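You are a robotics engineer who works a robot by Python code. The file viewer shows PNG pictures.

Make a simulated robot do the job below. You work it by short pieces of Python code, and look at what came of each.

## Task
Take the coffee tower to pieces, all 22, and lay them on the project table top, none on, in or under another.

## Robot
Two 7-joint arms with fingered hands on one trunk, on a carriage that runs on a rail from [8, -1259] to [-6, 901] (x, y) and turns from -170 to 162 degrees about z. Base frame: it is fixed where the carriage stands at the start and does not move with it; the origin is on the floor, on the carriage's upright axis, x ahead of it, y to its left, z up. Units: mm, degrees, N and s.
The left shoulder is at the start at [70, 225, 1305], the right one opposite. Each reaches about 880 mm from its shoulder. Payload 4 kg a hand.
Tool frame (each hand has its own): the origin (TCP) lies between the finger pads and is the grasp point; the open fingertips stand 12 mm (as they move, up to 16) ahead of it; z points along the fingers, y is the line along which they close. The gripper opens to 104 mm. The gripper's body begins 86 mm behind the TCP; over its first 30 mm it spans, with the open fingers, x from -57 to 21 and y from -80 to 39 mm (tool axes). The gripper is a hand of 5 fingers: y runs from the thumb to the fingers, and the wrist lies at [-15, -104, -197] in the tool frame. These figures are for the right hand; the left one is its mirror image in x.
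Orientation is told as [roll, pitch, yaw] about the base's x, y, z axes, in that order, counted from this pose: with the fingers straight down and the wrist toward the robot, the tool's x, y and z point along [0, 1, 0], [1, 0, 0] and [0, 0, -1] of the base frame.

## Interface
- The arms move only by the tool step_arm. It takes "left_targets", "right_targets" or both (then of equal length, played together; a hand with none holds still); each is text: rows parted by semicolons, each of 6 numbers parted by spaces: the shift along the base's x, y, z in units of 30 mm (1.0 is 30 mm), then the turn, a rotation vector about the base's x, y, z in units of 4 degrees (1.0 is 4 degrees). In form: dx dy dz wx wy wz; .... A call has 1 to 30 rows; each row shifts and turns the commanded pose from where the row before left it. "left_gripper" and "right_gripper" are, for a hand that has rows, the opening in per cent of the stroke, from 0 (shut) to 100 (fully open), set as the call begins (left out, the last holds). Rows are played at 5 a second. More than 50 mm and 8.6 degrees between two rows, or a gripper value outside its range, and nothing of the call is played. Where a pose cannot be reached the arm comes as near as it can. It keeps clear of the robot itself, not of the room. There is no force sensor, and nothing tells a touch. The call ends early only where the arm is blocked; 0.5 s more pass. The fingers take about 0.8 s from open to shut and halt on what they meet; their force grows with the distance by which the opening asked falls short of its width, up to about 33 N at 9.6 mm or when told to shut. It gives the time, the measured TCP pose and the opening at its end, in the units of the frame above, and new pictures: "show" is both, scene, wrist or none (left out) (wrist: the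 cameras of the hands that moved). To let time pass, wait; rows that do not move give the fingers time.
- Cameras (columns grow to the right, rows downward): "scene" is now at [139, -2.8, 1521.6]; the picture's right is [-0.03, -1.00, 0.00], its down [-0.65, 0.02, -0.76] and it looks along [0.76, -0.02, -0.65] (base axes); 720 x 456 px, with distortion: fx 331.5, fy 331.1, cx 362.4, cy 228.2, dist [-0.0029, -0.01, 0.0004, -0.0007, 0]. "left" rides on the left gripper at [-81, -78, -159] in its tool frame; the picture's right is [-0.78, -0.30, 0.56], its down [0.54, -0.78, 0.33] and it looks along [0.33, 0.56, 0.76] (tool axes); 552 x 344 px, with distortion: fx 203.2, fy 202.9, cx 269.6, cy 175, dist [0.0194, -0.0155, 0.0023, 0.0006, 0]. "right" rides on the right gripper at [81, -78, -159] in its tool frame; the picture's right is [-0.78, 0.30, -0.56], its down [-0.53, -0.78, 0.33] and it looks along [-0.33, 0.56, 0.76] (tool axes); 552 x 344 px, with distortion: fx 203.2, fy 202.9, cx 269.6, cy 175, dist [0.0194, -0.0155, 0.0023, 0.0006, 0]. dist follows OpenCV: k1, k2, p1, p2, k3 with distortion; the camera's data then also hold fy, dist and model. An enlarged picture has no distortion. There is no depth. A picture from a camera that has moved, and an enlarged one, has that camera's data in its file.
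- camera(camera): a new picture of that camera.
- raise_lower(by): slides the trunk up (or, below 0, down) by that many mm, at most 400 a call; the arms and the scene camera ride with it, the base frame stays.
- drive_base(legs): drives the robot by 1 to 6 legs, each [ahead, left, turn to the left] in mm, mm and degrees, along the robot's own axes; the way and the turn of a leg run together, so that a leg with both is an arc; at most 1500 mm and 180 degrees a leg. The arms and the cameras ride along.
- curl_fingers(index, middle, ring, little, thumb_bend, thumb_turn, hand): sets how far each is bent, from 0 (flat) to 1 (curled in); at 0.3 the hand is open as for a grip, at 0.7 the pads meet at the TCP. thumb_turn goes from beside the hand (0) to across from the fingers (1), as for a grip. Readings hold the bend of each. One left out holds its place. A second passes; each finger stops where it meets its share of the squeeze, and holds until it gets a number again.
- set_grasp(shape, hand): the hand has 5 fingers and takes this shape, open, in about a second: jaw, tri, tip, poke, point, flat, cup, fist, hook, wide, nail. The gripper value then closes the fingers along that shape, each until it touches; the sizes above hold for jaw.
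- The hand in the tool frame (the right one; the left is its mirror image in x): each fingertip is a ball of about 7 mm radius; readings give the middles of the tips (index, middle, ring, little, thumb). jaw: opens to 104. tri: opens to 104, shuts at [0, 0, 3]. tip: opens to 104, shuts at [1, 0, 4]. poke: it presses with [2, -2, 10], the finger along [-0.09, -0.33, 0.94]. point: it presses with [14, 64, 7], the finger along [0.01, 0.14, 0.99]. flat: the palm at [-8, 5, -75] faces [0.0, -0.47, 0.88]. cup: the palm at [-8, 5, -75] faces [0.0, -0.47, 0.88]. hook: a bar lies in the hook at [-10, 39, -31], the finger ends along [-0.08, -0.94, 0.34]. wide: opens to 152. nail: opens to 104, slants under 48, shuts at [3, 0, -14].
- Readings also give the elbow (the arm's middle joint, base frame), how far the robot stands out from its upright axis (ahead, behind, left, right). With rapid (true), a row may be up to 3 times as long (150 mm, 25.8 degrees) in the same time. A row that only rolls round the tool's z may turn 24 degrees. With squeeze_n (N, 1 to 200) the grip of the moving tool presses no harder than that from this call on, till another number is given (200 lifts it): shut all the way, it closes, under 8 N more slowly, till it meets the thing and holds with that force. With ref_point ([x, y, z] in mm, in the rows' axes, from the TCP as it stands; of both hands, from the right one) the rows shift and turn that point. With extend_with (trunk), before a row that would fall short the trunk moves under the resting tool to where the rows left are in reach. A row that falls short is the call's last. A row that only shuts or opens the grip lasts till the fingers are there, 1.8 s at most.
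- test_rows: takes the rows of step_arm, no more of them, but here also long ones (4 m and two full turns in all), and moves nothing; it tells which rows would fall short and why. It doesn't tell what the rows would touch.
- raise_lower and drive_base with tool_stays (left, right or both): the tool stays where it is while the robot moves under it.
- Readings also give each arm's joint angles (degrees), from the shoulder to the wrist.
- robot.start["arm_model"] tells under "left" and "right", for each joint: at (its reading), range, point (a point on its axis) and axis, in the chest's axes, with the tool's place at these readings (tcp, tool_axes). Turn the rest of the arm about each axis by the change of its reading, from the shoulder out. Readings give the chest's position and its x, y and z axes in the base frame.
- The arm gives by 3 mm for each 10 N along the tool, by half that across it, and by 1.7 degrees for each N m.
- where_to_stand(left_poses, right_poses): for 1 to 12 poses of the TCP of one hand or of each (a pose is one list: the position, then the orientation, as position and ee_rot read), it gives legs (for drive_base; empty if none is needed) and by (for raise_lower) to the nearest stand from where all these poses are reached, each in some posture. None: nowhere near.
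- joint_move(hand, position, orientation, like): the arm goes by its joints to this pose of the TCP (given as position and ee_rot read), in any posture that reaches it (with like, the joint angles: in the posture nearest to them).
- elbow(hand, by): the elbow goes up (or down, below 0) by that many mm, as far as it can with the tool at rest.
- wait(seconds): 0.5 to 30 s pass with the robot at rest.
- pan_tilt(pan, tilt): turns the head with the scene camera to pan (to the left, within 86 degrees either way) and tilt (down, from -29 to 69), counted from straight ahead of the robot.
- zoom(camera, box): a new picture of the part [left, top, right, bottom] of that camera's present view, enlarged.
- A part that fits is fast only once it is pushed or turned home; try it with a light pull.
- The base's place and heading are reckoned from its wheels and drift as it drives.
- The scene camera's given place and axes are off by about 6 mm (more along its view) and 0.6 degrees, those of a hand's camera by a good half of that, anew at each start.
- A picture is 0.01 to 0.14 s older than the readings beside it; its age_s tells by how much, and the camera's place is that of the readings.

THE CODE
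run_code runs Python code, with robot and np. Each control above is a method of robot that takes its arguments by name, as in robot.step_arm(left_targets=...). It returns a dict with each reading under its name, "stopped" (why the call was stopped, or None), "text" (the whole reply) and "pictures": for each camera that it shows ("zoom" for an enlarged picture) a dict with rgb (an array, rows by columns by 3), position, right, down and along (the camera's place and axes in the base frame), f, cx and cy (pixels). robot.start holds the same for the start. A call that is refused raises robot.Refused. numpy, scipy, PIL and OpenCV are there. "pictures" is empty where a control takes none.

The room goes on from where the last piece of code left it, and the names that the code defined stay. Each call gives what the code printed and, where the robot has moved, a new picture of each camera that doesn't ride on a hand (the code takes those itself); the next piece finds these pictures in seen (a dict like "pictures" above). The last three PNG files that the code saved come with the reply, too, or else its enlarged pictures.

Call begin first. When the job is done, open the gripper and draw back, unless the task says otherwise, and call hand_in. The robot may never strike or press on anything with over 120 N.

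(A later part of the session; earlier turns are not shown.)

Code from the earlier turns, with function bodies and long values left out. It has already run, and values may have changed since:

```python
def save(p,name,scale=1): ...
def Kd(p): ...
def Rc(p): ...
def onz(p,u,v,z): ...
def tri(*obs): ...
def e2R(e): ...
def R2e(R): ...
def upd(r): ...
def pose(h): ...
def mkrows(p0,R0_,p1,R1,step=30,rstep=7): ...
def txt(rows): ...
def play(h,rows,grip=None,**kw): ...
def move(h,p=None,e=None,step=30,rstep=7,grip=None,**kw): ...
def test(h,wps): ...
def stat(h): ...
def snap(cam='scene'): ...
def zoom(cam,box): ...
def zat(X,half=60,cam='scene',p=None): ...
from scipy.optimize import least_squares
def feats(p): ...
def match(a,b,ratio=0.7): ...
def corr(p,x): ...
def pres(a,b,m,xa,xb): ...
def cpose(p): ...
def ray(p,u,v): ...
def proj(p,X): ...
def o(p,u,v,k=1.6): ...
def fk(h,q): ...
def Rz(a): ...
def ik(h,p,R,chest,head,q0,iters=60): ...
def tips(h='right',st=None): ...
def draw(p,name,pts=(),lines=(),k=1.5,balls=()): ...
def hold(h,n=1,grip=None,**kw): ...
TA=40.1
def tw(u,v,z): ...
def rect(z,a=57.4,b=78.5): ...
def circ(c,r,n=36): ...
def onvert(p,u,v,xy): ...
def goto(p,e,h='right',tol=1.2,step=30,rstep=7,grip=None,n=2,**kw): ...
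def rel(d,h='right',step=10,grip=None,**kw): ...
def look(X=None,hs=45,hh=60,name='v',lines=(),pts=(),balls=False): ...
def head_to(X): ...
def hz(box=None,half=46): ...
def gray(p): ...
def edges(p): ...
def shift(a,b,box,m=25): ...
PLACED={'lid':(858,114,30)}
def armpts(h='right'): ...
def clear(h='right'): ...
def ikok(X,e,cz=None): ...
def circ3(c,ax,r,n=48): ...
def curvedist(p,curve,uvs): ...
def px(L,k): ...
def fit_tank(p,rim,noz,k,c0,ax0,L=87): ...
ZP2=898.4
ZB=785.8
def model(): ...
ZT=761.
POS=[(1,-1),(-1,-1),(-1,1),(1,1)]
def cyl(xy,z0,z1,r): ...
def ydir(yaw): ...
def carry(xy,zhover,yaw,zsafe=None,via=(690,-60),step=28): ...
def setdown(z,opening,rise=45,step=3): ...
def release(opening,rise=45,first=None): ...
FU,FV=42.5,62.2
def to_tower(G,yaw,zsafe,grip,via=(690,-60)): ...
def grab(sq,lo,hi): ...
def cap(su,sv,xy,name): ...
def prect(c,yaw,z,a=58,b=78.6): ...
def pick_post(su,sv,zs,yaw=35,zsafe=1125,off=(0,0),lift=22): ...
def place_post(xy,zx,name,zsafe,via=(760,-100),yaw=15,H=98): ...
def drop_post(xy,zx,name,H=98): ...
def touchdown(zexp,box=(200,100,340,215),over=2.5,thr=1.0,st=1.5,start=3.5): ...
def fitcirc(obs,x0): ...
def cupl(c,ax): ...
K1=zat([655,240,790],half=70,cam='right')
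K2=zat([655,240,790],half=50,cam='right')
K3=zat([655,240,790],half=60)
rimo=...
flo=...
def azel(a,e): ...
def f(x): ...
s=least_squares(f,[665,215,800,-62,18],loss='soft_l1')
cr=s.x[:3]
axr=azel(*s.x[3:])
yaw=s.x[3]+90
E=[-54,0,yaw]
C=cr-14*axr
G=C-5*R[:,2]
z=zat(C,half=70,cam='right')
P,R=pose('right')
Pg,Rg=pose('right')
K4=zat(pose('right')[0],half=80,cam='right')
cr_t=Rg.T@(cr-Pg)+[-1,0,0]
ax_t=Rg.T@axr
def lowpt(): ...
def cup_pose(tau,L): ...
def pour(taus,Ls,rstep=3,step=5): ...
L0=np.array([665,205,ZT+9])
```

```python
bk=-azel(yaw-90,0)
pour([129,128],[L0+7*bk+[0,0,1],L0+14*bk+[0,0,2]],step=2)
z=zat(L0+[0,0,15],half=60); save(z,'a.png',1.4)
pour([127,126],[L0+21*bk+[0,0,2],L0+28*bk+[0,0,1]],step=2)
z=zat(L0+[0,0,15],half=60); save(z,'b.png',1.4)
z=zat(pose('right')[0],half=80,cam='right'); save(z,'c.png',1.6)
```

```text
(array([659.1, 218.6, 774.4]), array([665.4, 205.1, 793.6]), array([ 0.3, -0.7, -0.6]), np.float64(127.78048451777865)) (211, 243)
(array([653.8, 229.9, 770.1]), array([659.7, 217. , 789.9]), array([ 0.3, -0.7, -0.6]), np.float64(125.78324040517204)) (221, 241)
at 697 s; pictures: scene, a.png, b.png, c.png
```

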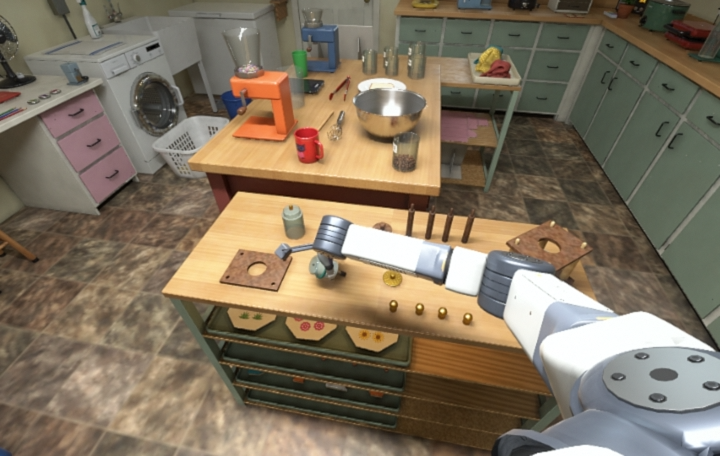

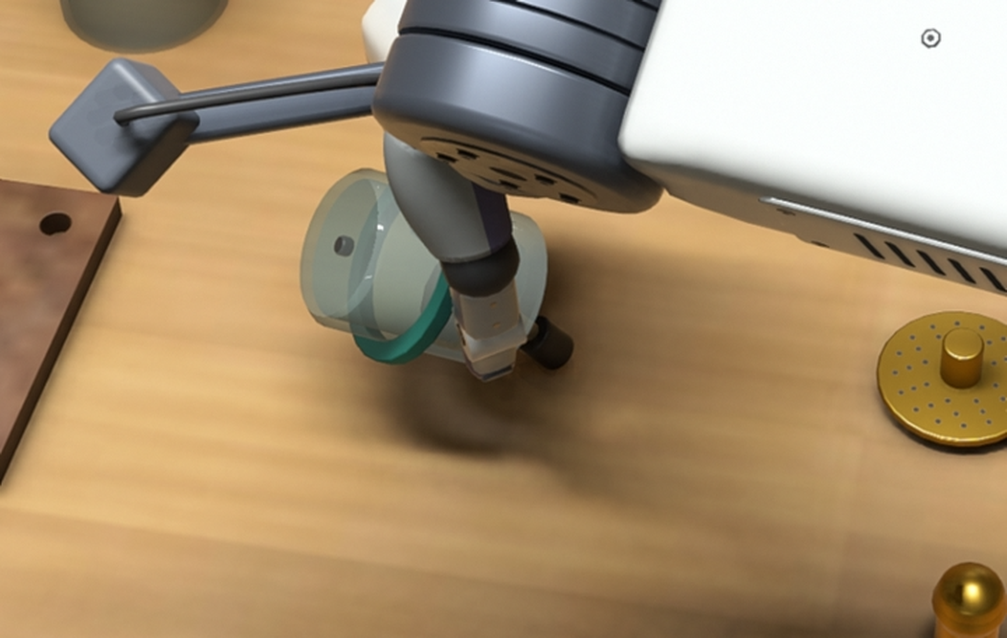

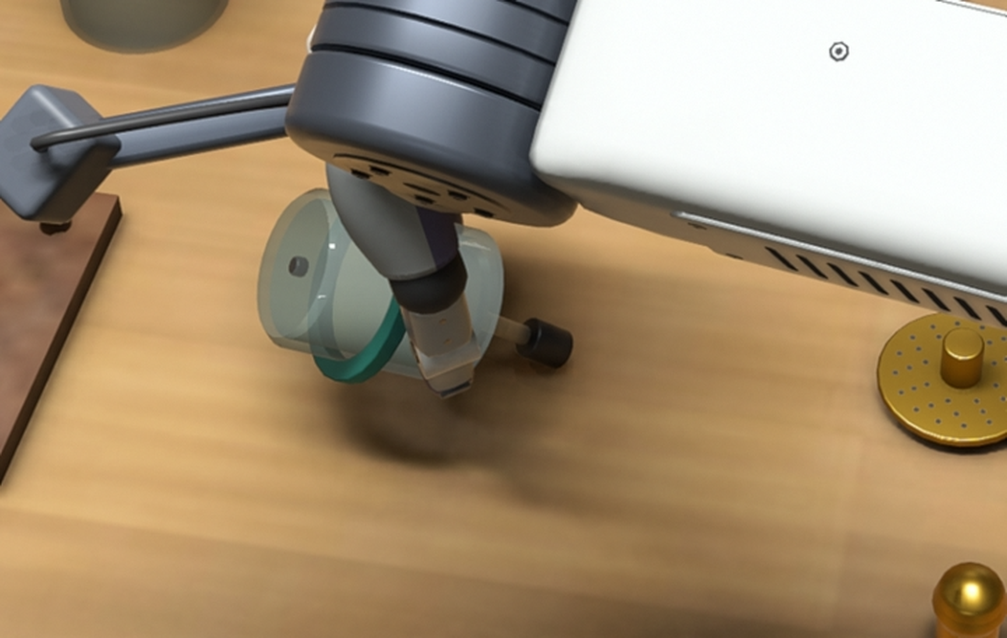

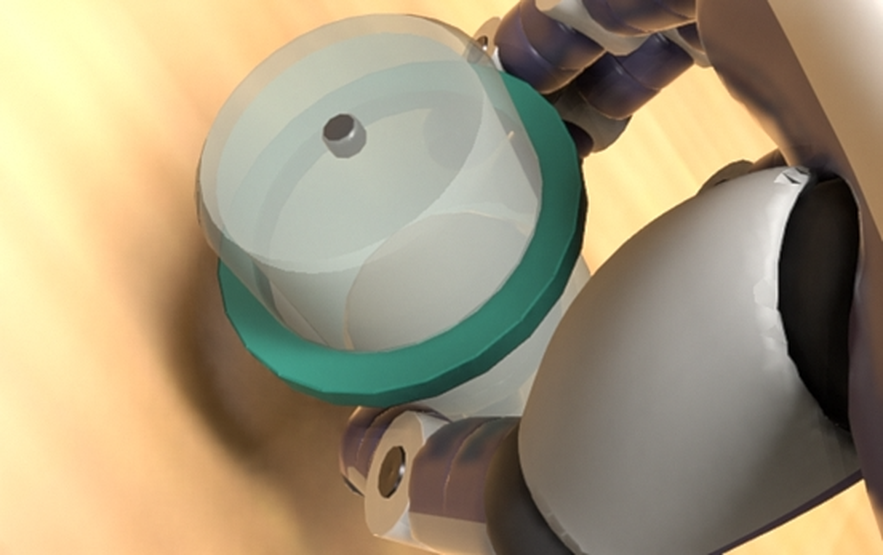

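```python
pour([124,122],[L0+31*bk+[0,0,-3],L0+34*bk+[0,0,-6]],step=1.5)
z=zat(L0+[0,10,15],half=60); save(z,'a.png',1.2)
pour([122,122],[L0+44*bk+[0,0,-6],L0+62*bk+[0,0,-6]],step=1.5)
upd(robot.wait(seconds=2))
z=zat(L0+[0,10,15],half=60); save(z,'b.png',1.4)
upd(robot.wait(seconds=2))
z=zat(L0+[0,10,15],half=60); save(z,'c.png',1.4)
```

```text
(array([650.7, 235.6, 766.1]), array([656.3, 224. , 786.6]), array([ 0.4, -0.8, -0.5]), np.float64(122.18160475740575)) (232, 234)
(array([640.4, 261.3, 762.7]), array([645.9, 249.5, 783.2]), array([ 0.4, -0.8, -0.5]), np.float64(122.28307832641532)) (251, 232)
at 708 s; pictures: scene, a.png, b.png, c.png
```

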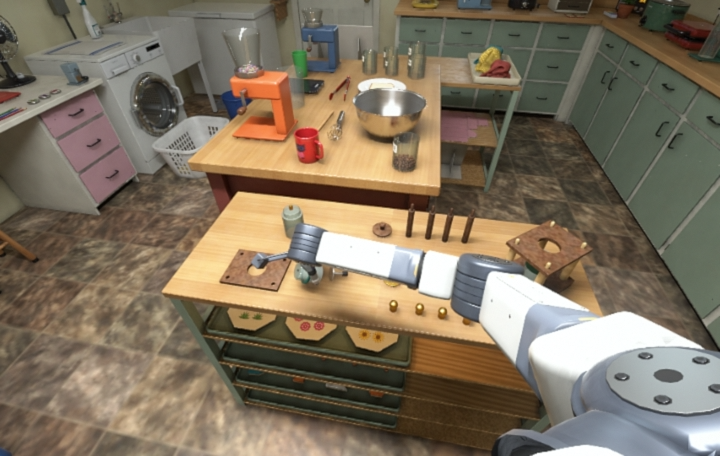

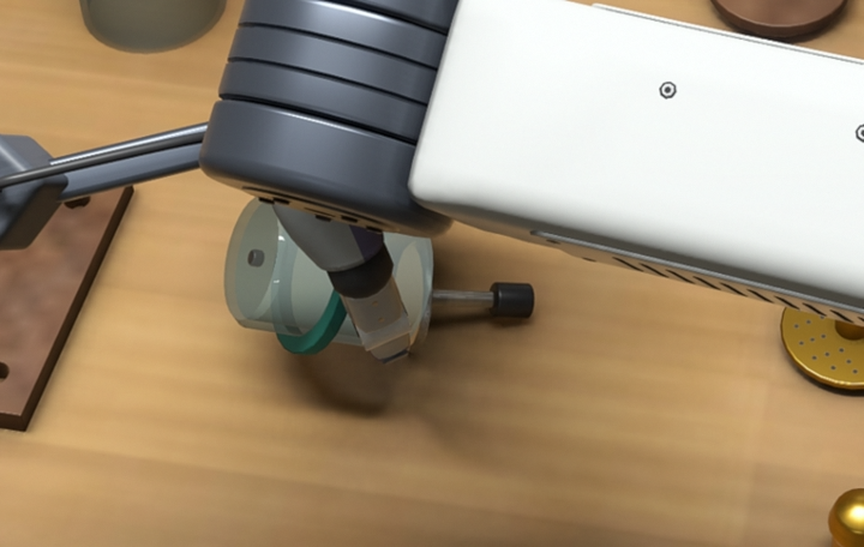

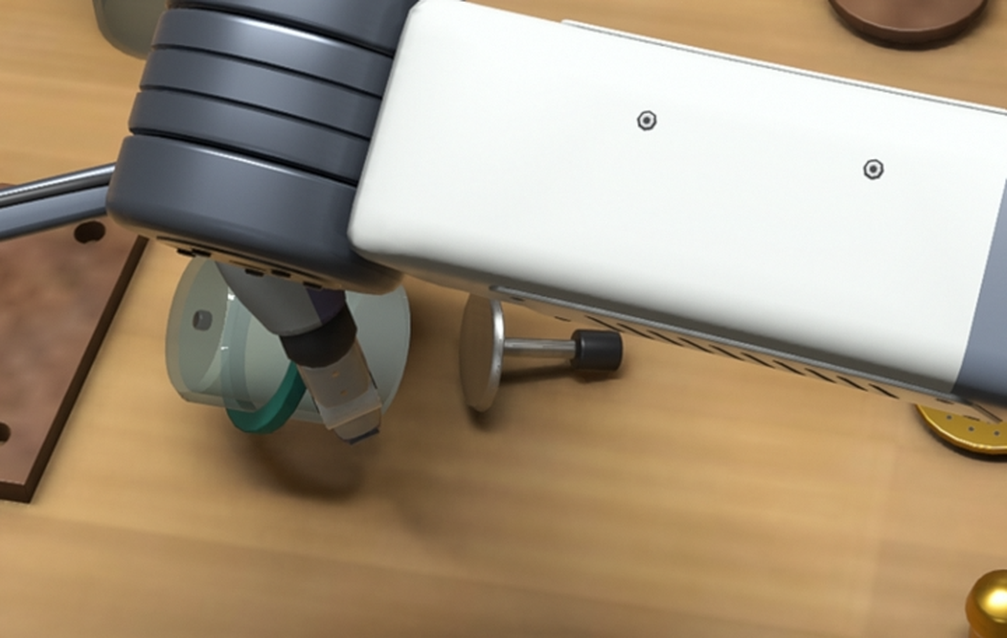

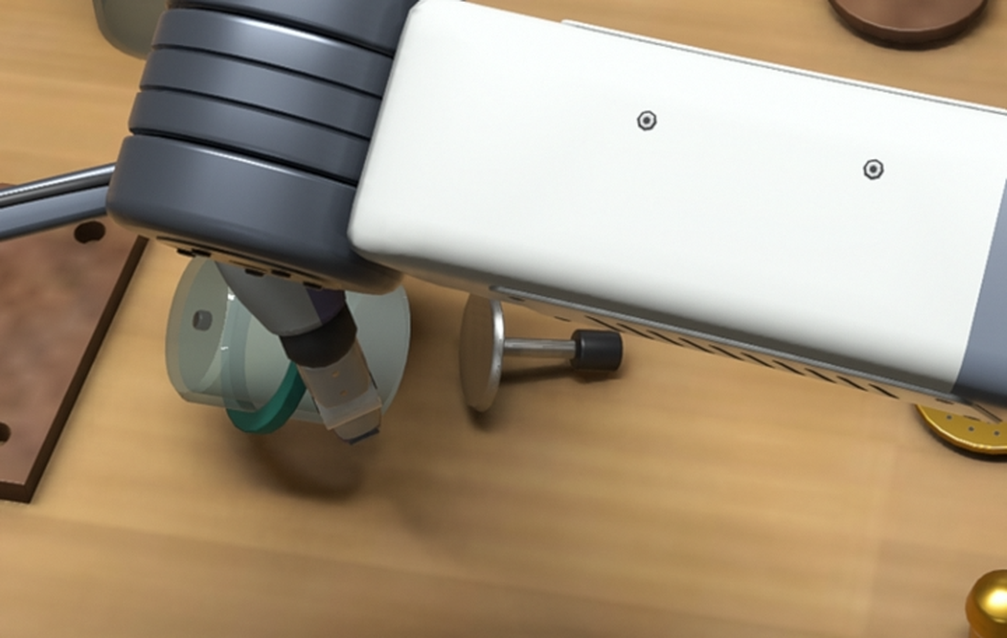

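```python
rel([0,0,70],step=10)
E=[49,0,5];R=e2R(E);print((R@ax_t).round(3).tolist(),R@cr_t)
Pc=np.array([788,268,ZT])-R@cr_t; print(Pc)
print(test('right',[(Pc+[0,0,80],E),(Pc,E)]))
```

```text
[0.005, -0.04, -0.999] [  1.    4.5 -16.4]
[787.  263.5 777.4]
every row is in reach
right fingertips at the last pose, as now bent (base frame): [[811.0, 275.0, 782.0], [812.0, 264.0, 769.0], [787.0, 198.0, 802.0], [787.0, 186.0, 796.0], [756.0, 264.0, 777.0]]
at 710 s; pictures: scene
```

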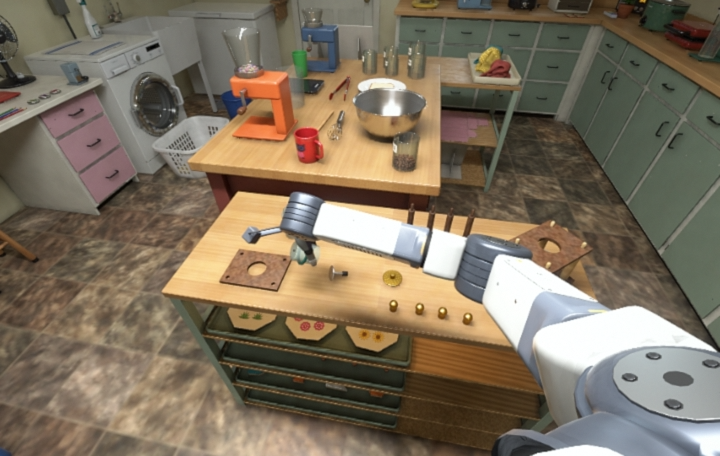

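```python
move('right',Pc+[-30,0,90],E,step=15,rstep=5); print(clear())
goto(Pc+[0,0,18],E,step=12); stat('right'); print(clear(),armpts()[3:])
P,R=pose('right'); c=P+R@cr_t; ax=R@ax_t
a,b=look(hh=80,name='u',lines=cupl(c,ax))
```

```text
(213, 224)
right [786.6, 263.1, 795.4] [48.9, -0.4, 5.0] gap 40.0 q [44.6, 30.6, -48.3, 43.1, 72.0, -13.8, 41.5] elb [470.2, -102.7, 1024.0] chest [0.5, 0.0, 1228.1] t 715.1
(233, 151) [[ 471.7 -103.3 1023.5]
 [ 549.5  -49.   980.2]
 [ 696.4   96.5  912. ]
 [ 726.7  132.4  883.3]]
at 715 s; pictures: scene, u_s.png, u_h.png
```

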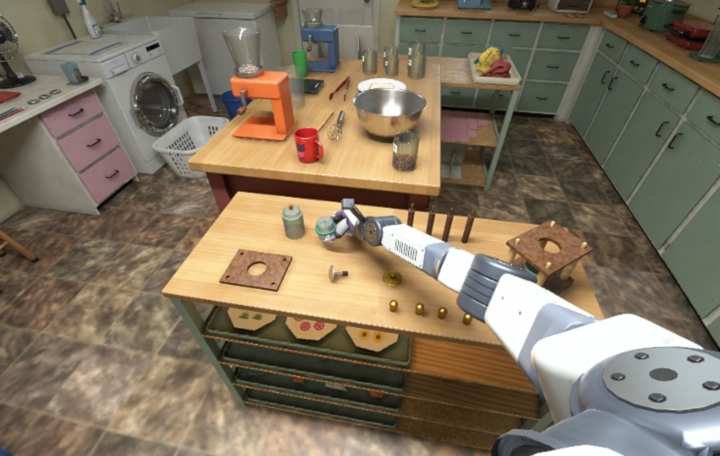

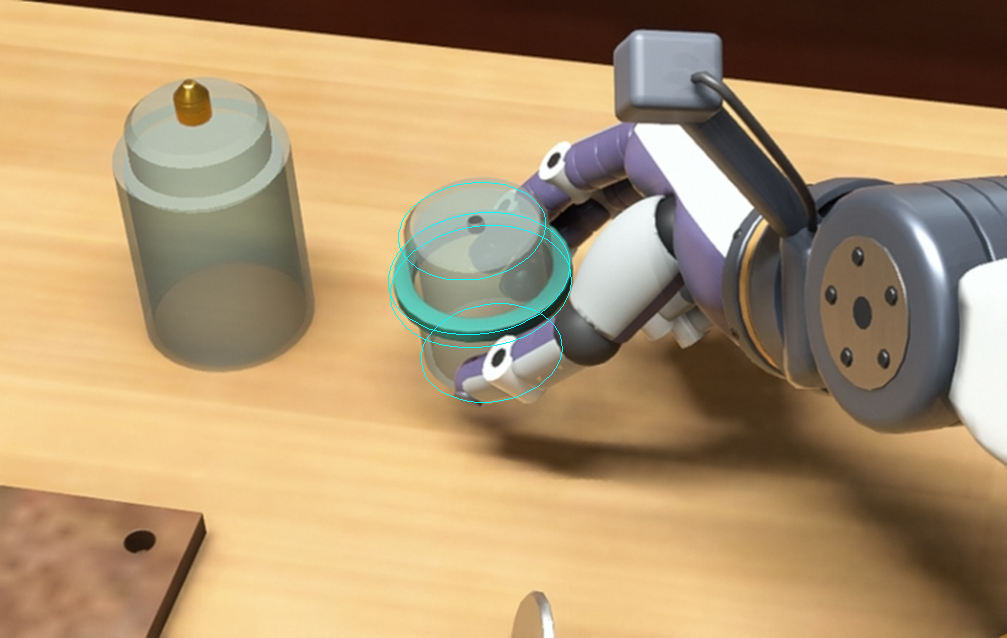

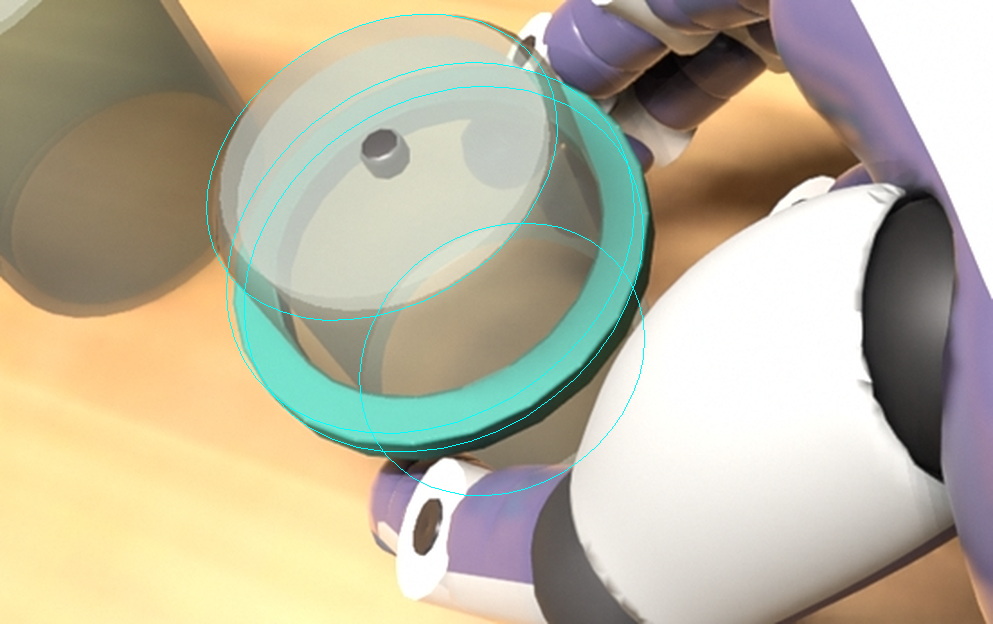

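```python
touchdown(777.5,box=(130,60,330,300),over=2.5,thr=1.0)
hold('right',3,grip=52); rel([0,0,2]); hold('right',2,grip=85)
P,R=pose('right'); rel(-30*R[:,2]+[0,0,25],step=6); rel([0,0,60],step=15); PLACED['cup']=(788,268,31)
move('right',[700,180,890],[0,0,20],rstep=6,step=20); hold('right',2); stat('right')
F1=zat([665,205,775],half=50,cam='right'); save(F1,'a.png',1.8)
move('right',[720,80,930],[0,0,20]); hold('right',2); print(clear())
F2=zat([665,205,775],half=46,cam='right'); save(F2,'b.png',1.8)
F3=zat([700,240,775],half=60); save(F3,'c.png',1.5)
```

```text
touch [(779.5, 780.8, 0.0), (778.0, 777.3, 0.0), (776.5, 776.9, 0.3), (775.0, 776.7, 2.4)]
right [700.6, 182.4, 889.5] [0.1, 0.2, 20.0] gap 88.0 q [52.5, 46.4, -57.8, 88.1, 34.1, -71.4, 59.4] elb [506.2, -170.9, 1085.3] chest [-0.1, 0.7, 1228.0] t 728.2
(219, 368)
at 730 s; pictures: scene, a.png, b.png, c.png
```

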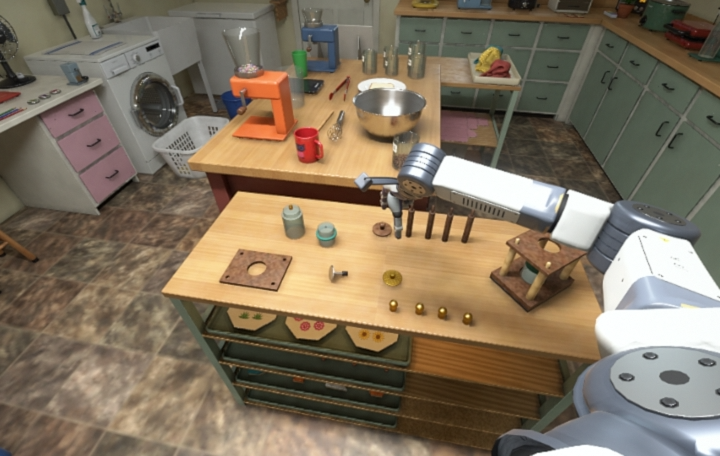

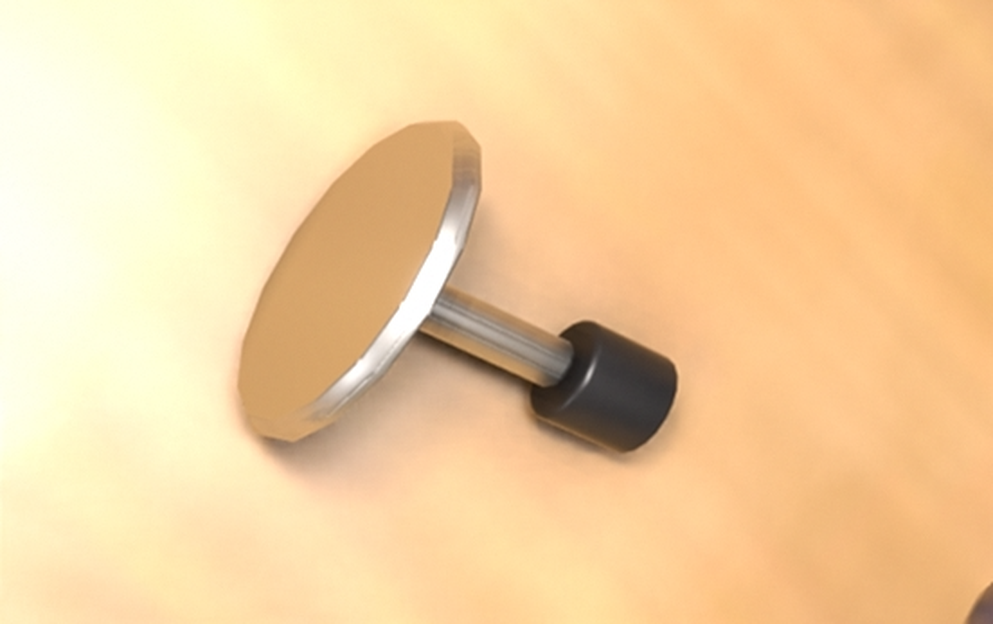

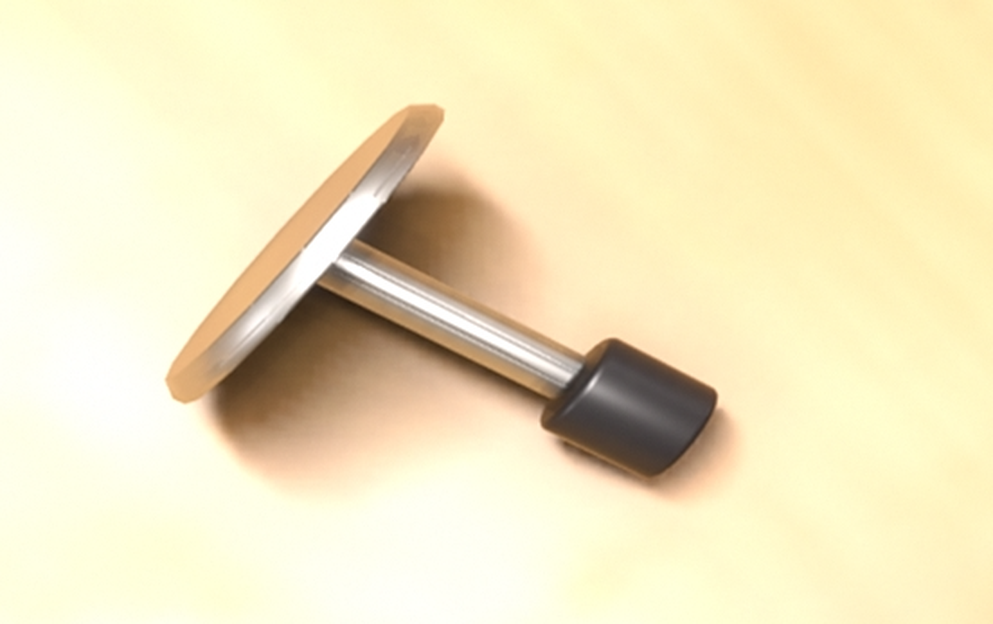

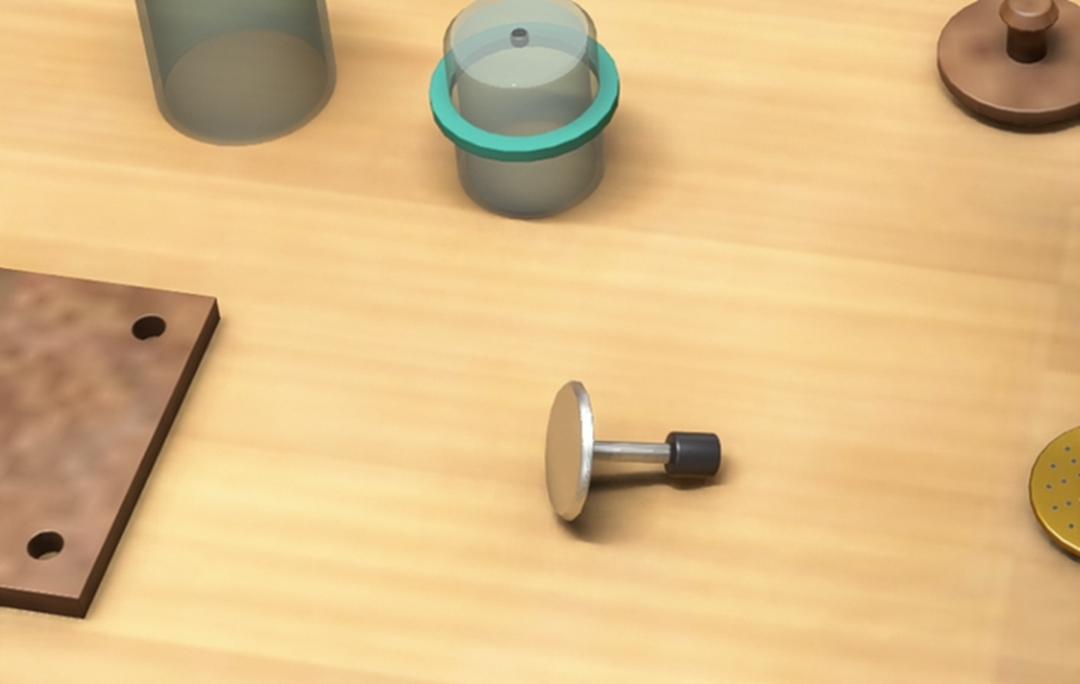

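```python
PLACED['filter']=(665,205,28); TOWER_TOP=910
upd(robot.pan_tilt(pan=-50,tilt=40))
G=tw(-40.5,0,ZP2+0.3); E=[0,0,TA]
move('right',[700,-50,980],[0,0,30],grip=50); print(clear())
move('right',[G[0],G[1],970],E); goto(G+[0,0,25],E,step=15); goto(G,E,step=6,tol=1.0); hold('right'); stat('right'); print(tips()[[0,1,4]])
z=zat(tw(-30,0,ZP2),half=60); draw(z,'a.png',lines=[rect(ZP2,58,78.6)],balls=tips()[[0,1,4]])
z=zat(tw(-30,0,ZP2),half=80,cam='right'); draw(z,'c.png',k=1.8,lines=[rect(ZP2,58,78.6),circ(tw(0,0,ZP2),25.5)],balls=tips()[[0,1,4]])
```

```text
(295, 415)
right [703.2, -313.5, 898.4] [0.1, 0.1, 39.9] gap 51.9 q [64.9, 107.0, -99.3, 81.6, 139.4, -30.2, -55.8] elb [354.4, -424.2, 1257.4] chest [0.1, 0.6, 1227.3] t 739.5
[[ 722.3 -285.9  894.3]
 [ 733.8 -298.7  894.6]
 [ 676.9 -334.9  895.7]]
at 740 s; pictures: scene, a.png, c.png
```

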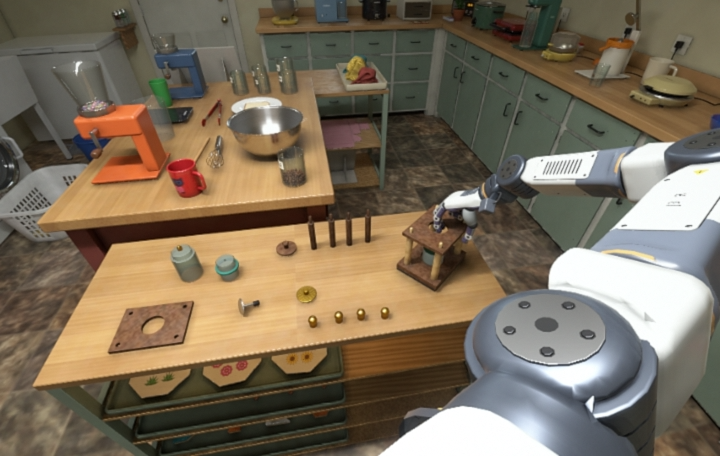

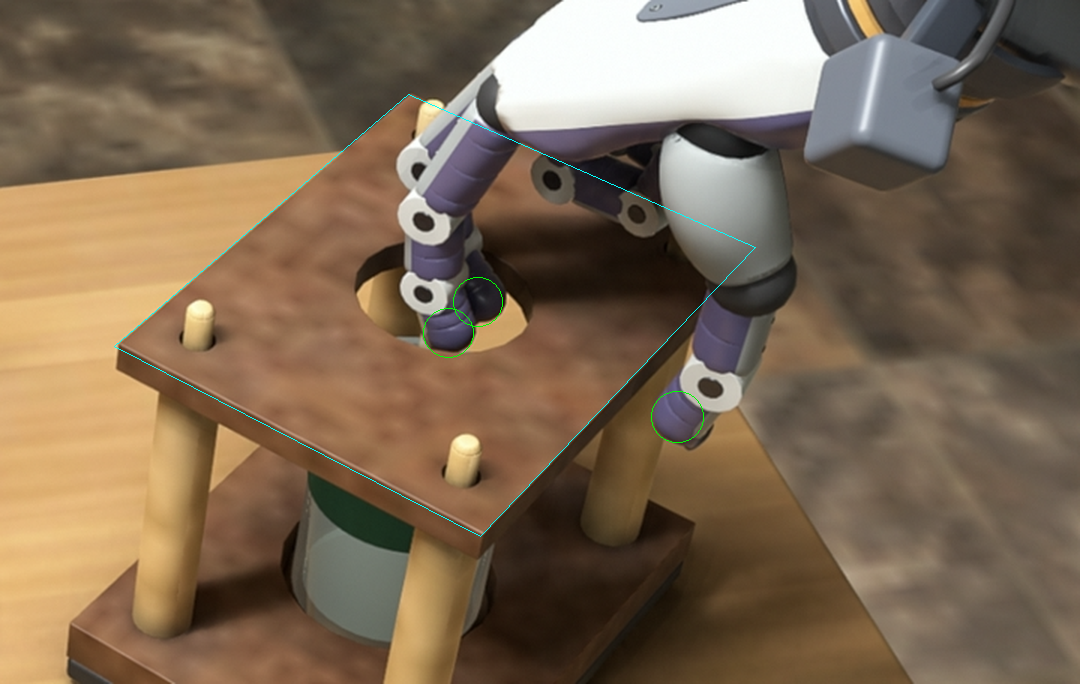

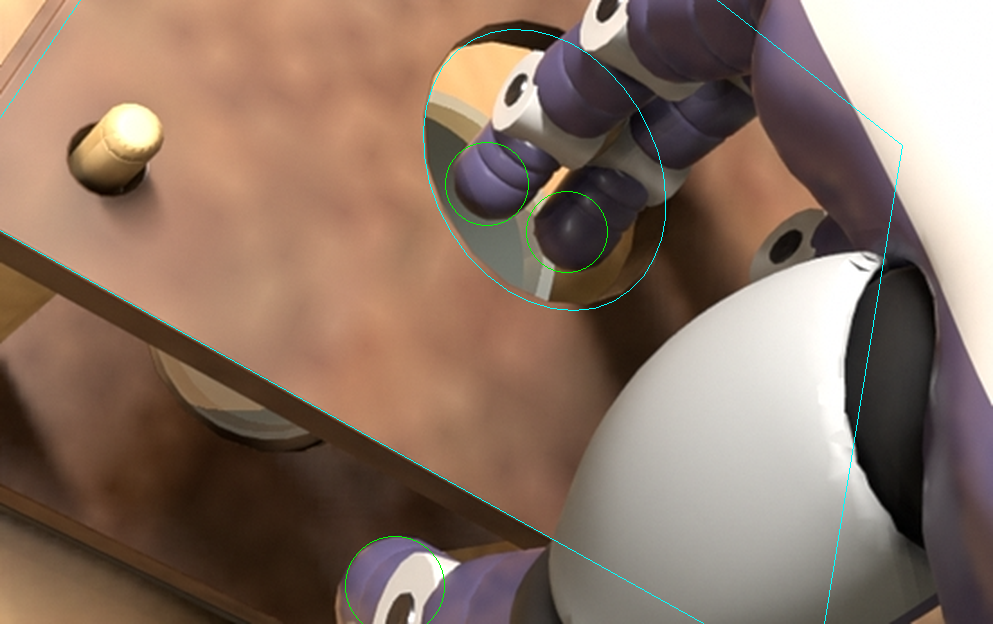

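```python
grab(20,22,42)
rel([0,0,9],step=1.5); hold('right'); stat('right')
z=zat(tw(0,0,850),half=70); draw(z,'a.png',lines=[rect(ZP2+8,58,78.6),rect(ZB,61.6,82.5)])
```

```text
grab [703.1, -313.5, 898.2] 26.6 [[7.5, 21.5, 3.6], [-8.9, 20.9, 3.2], [-0.3, -22.2, 3.4]]
right [702.5, -314.1, 907.4] [0.1, 0.2, 39.9] gap 26.6 q [64.0, 107.8, -97.2, 82.3, 137.9, -31.2, -54.2] elb [357.0, -426.0, 1261.9] chest [0.4, 0.5, 1227.3] t 743.9
at 744 s; pictures: scene, a.png
```

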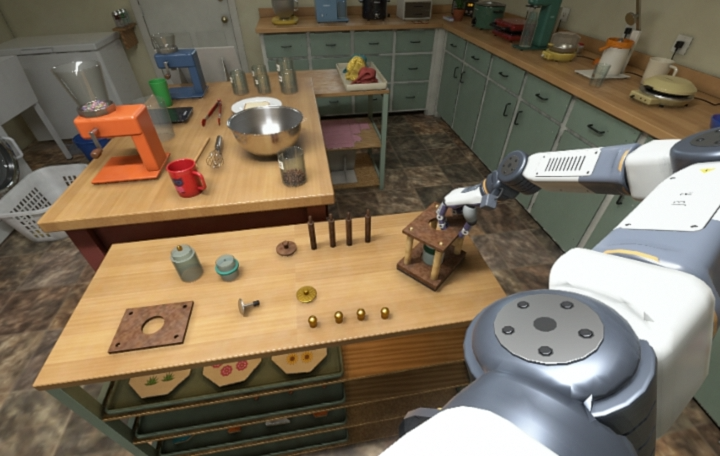

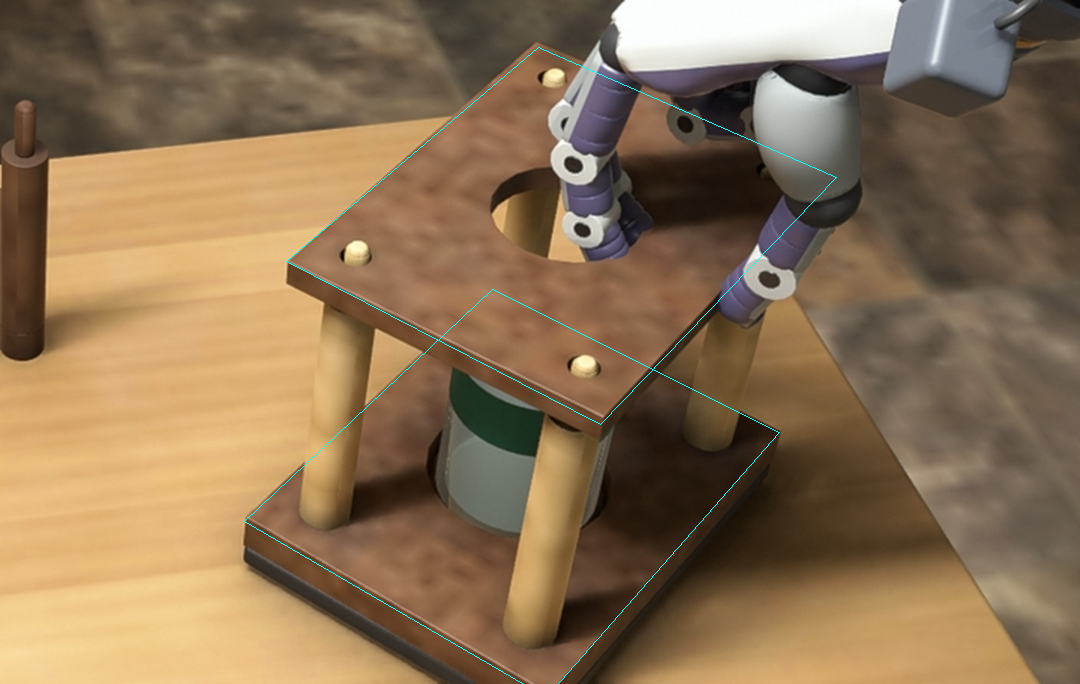

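```python
rel([0,0,20],step=1.5)
z=zat(tw(0,0,850),half=70); draw(z,'a.png',lines=[rect(ZB,61.6,82.5)],k=1.2)
rel([0,0,35],step=8)
move('right',[666,-70,962],[0,0,0],step=15,rstep=4); print(clear())
goto([666,-70,800],[0,0,0],step=14); stat('right'); print(clear())
P,R=pose('right')
z=zat([700,-70,770],half=90); draw(z,'b.png',lines=[prect(P+[41,0,0],0,ZT)])
z=zat(P,half=170,cam='right'); draw(z,'c.png',k=1.8,lines=[prect(P+[41,0,0],0,ZT)])
```

```text
(306, 398)
right [665.5, -69.7, 799.7] [0.1, -0.1, 0.1] gap 26.5 q [20.1, 77.0, -52.7, 105.8, 25.1, -57.3, 91.4] elb [444.2, -345.6, 1143.3] chest [-0.9, -0.3, 1228.2] t 756.1
(198, 236)
at 756 s; pictures: scene, a.png, b.png, c.png
```

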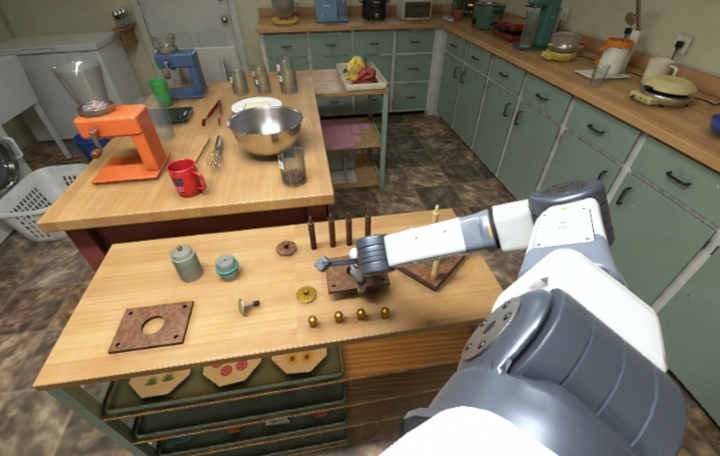

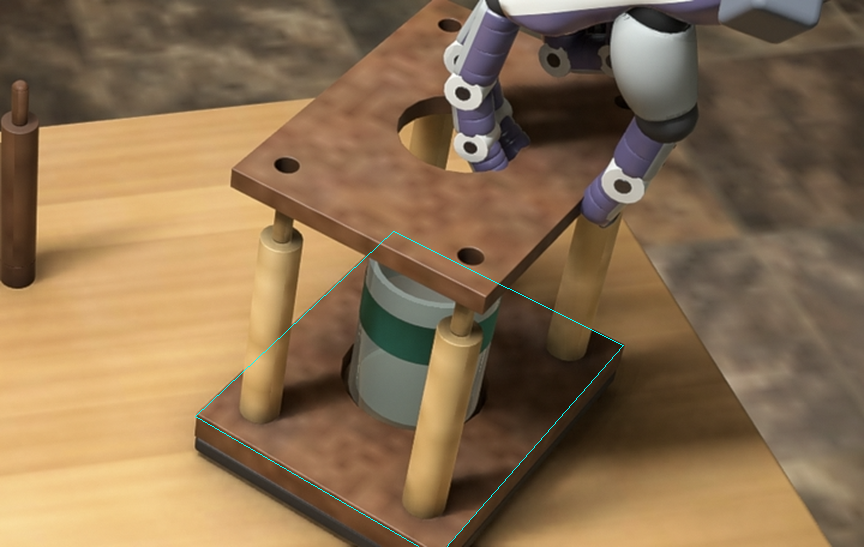

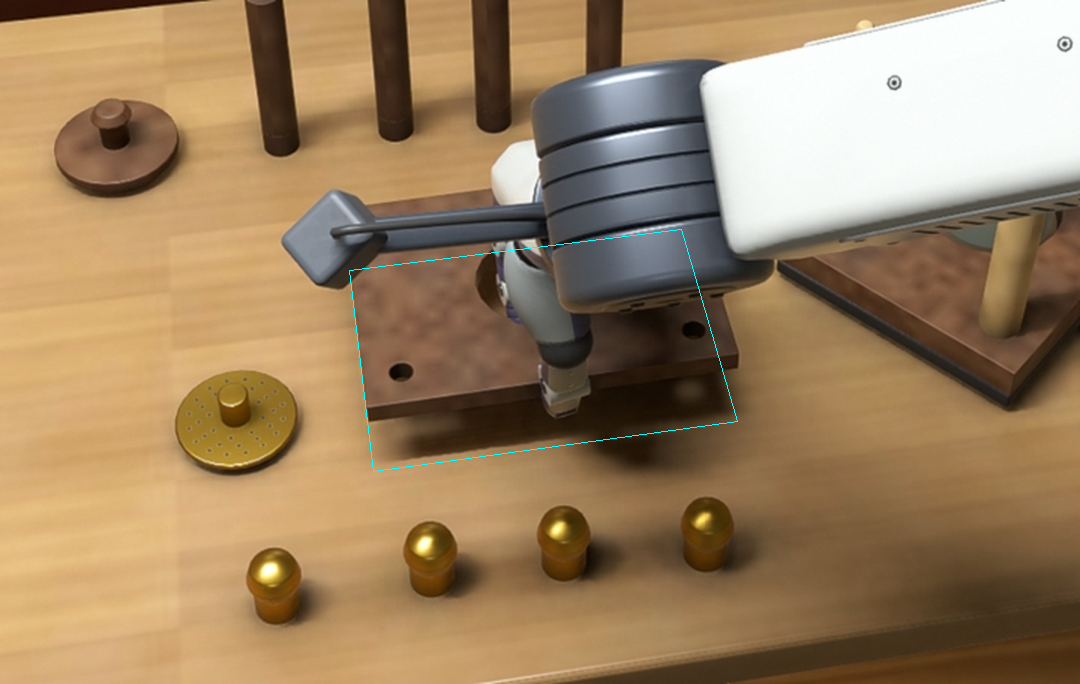

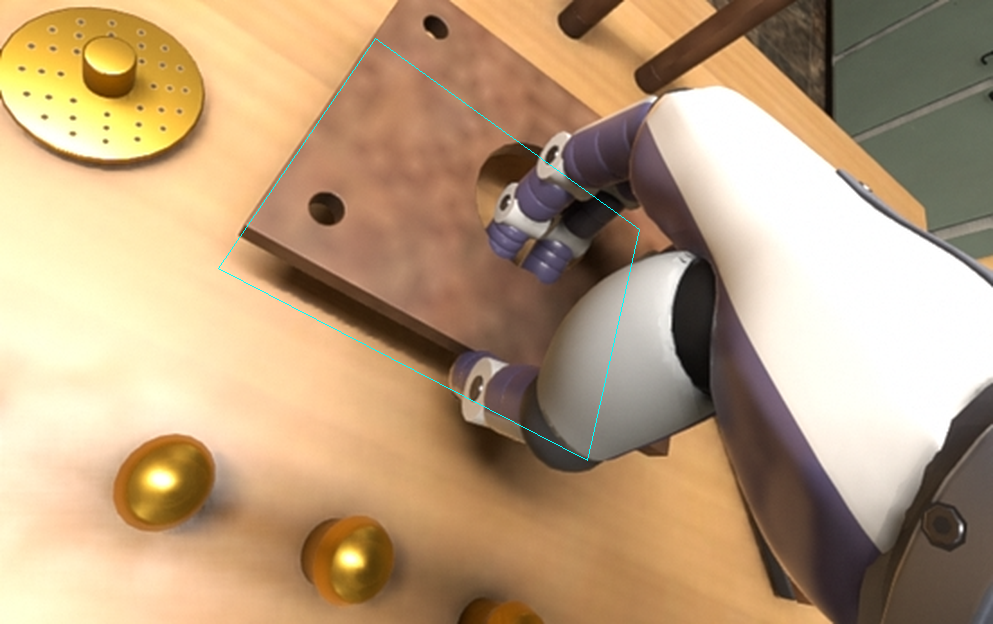

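```python
touchdown(773,box=(60,40,230,330),over=2,thr=0.8); release(43,rise=50,first=35); PLACED['plate2']=(707,-70,79)
move('right',[666,-70,990],[0,0,15],step=25)
move('right',[735,-265,990],[0,0,35],grip=40); hold('right',2); stat('right')
ZS2=ZP2-10
pl=[c for su,sv in POS for c in cyl(tw(su*FU,sv*FV,0),ZB,ZS2,9)]
Q1=zat(tw(0,0,840),half=60); draw(Q1,'b.png',lines=pl+[rect(ZB,61.6,82.5)])
Q2=zat(tw(0,0,850),half=100,cam='right'); draw(Q2,'c.png',k=2,lines=pl+[rect(ZB,61.6,82.5)])
```

```text
touch [(775.0, 775.2, 0.5), (773.5, 773.7, 0.7), (772.0, 773.3, 0.8)]
right [736.2, -265.0, 989.6] [0.1, -0.1, 35.1] gap 41.2 q [46.3, 108.6, -69.7, 86.4, 122.9, -35.1, -28.3] elb [367.5, -413.2, 1293.5] chest [-0.1, -0.2, 1227.4] t 768.5
at 769 s; pictures: scene, b.png, c.png
```

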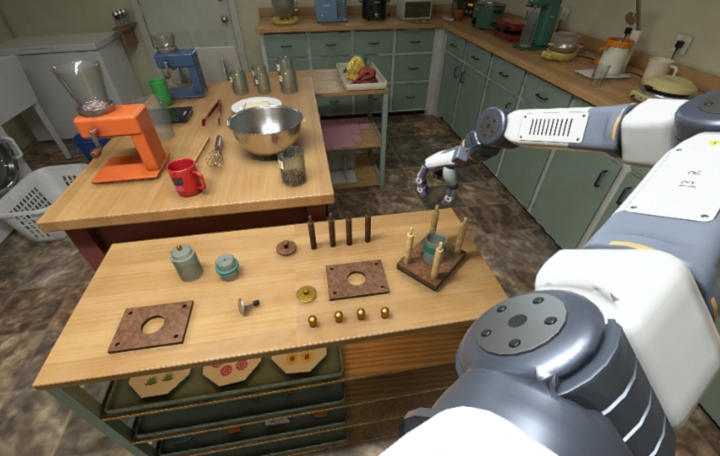

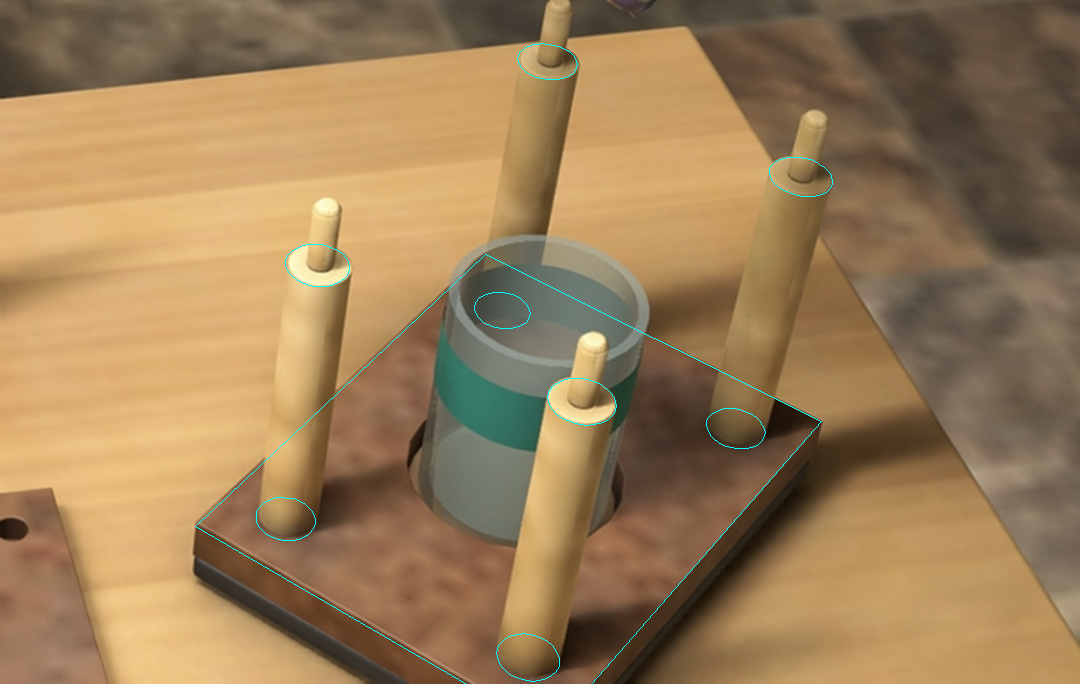

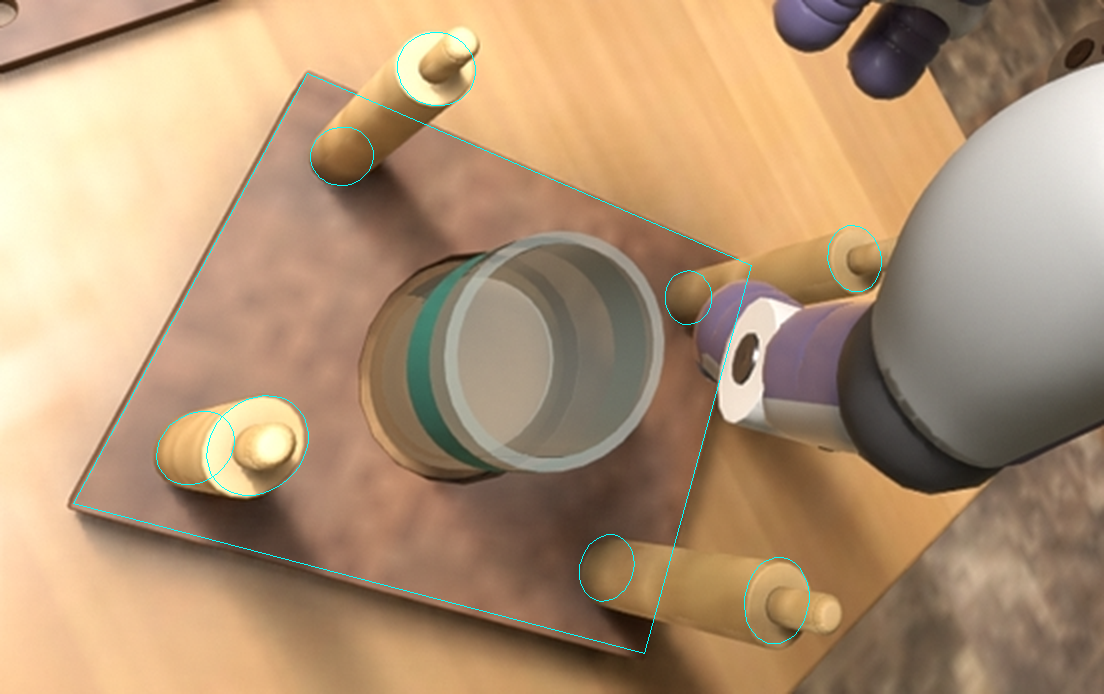

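```python
xc,e=fitcirc([(Q2,2,[(444,355),(480,265),(555,231),(630,260),(664,340),(630,435),(555,472),(480,445)]),(Q1,1.5,[(449,290),(530,235),(649,312),(565,367)])],[734,-287,860,29]); print(xc,e)
E=[0,0,27];G=np.array([xc[0],xc[1],xc[2]-9])
move('right',[G[0],G[1],950],E,grip=80); goto(G+[0,0,35],E,step=12); goto(G,E,step=7,tol=1.0); stat('right')
a,b=look(hh=100,lines=[circ(xc[:3],xc[3])],name='u')
```

```text
[ 733.  -287.2  858.6   29.2] 1.3
right [733.1, -286.9, 849.7] [0.0, 0.0, 26.8] gap 84.2 q [47.3, 98.7, -89.9, 80.1, 131.6, -15.0, -33.0] elb [403.3, -397.3, 1247.2] chest [-0.1, -0.2, 1227.4] t 774.0
at 774 s; pictures: scene, u_s.png, u_h.png
```

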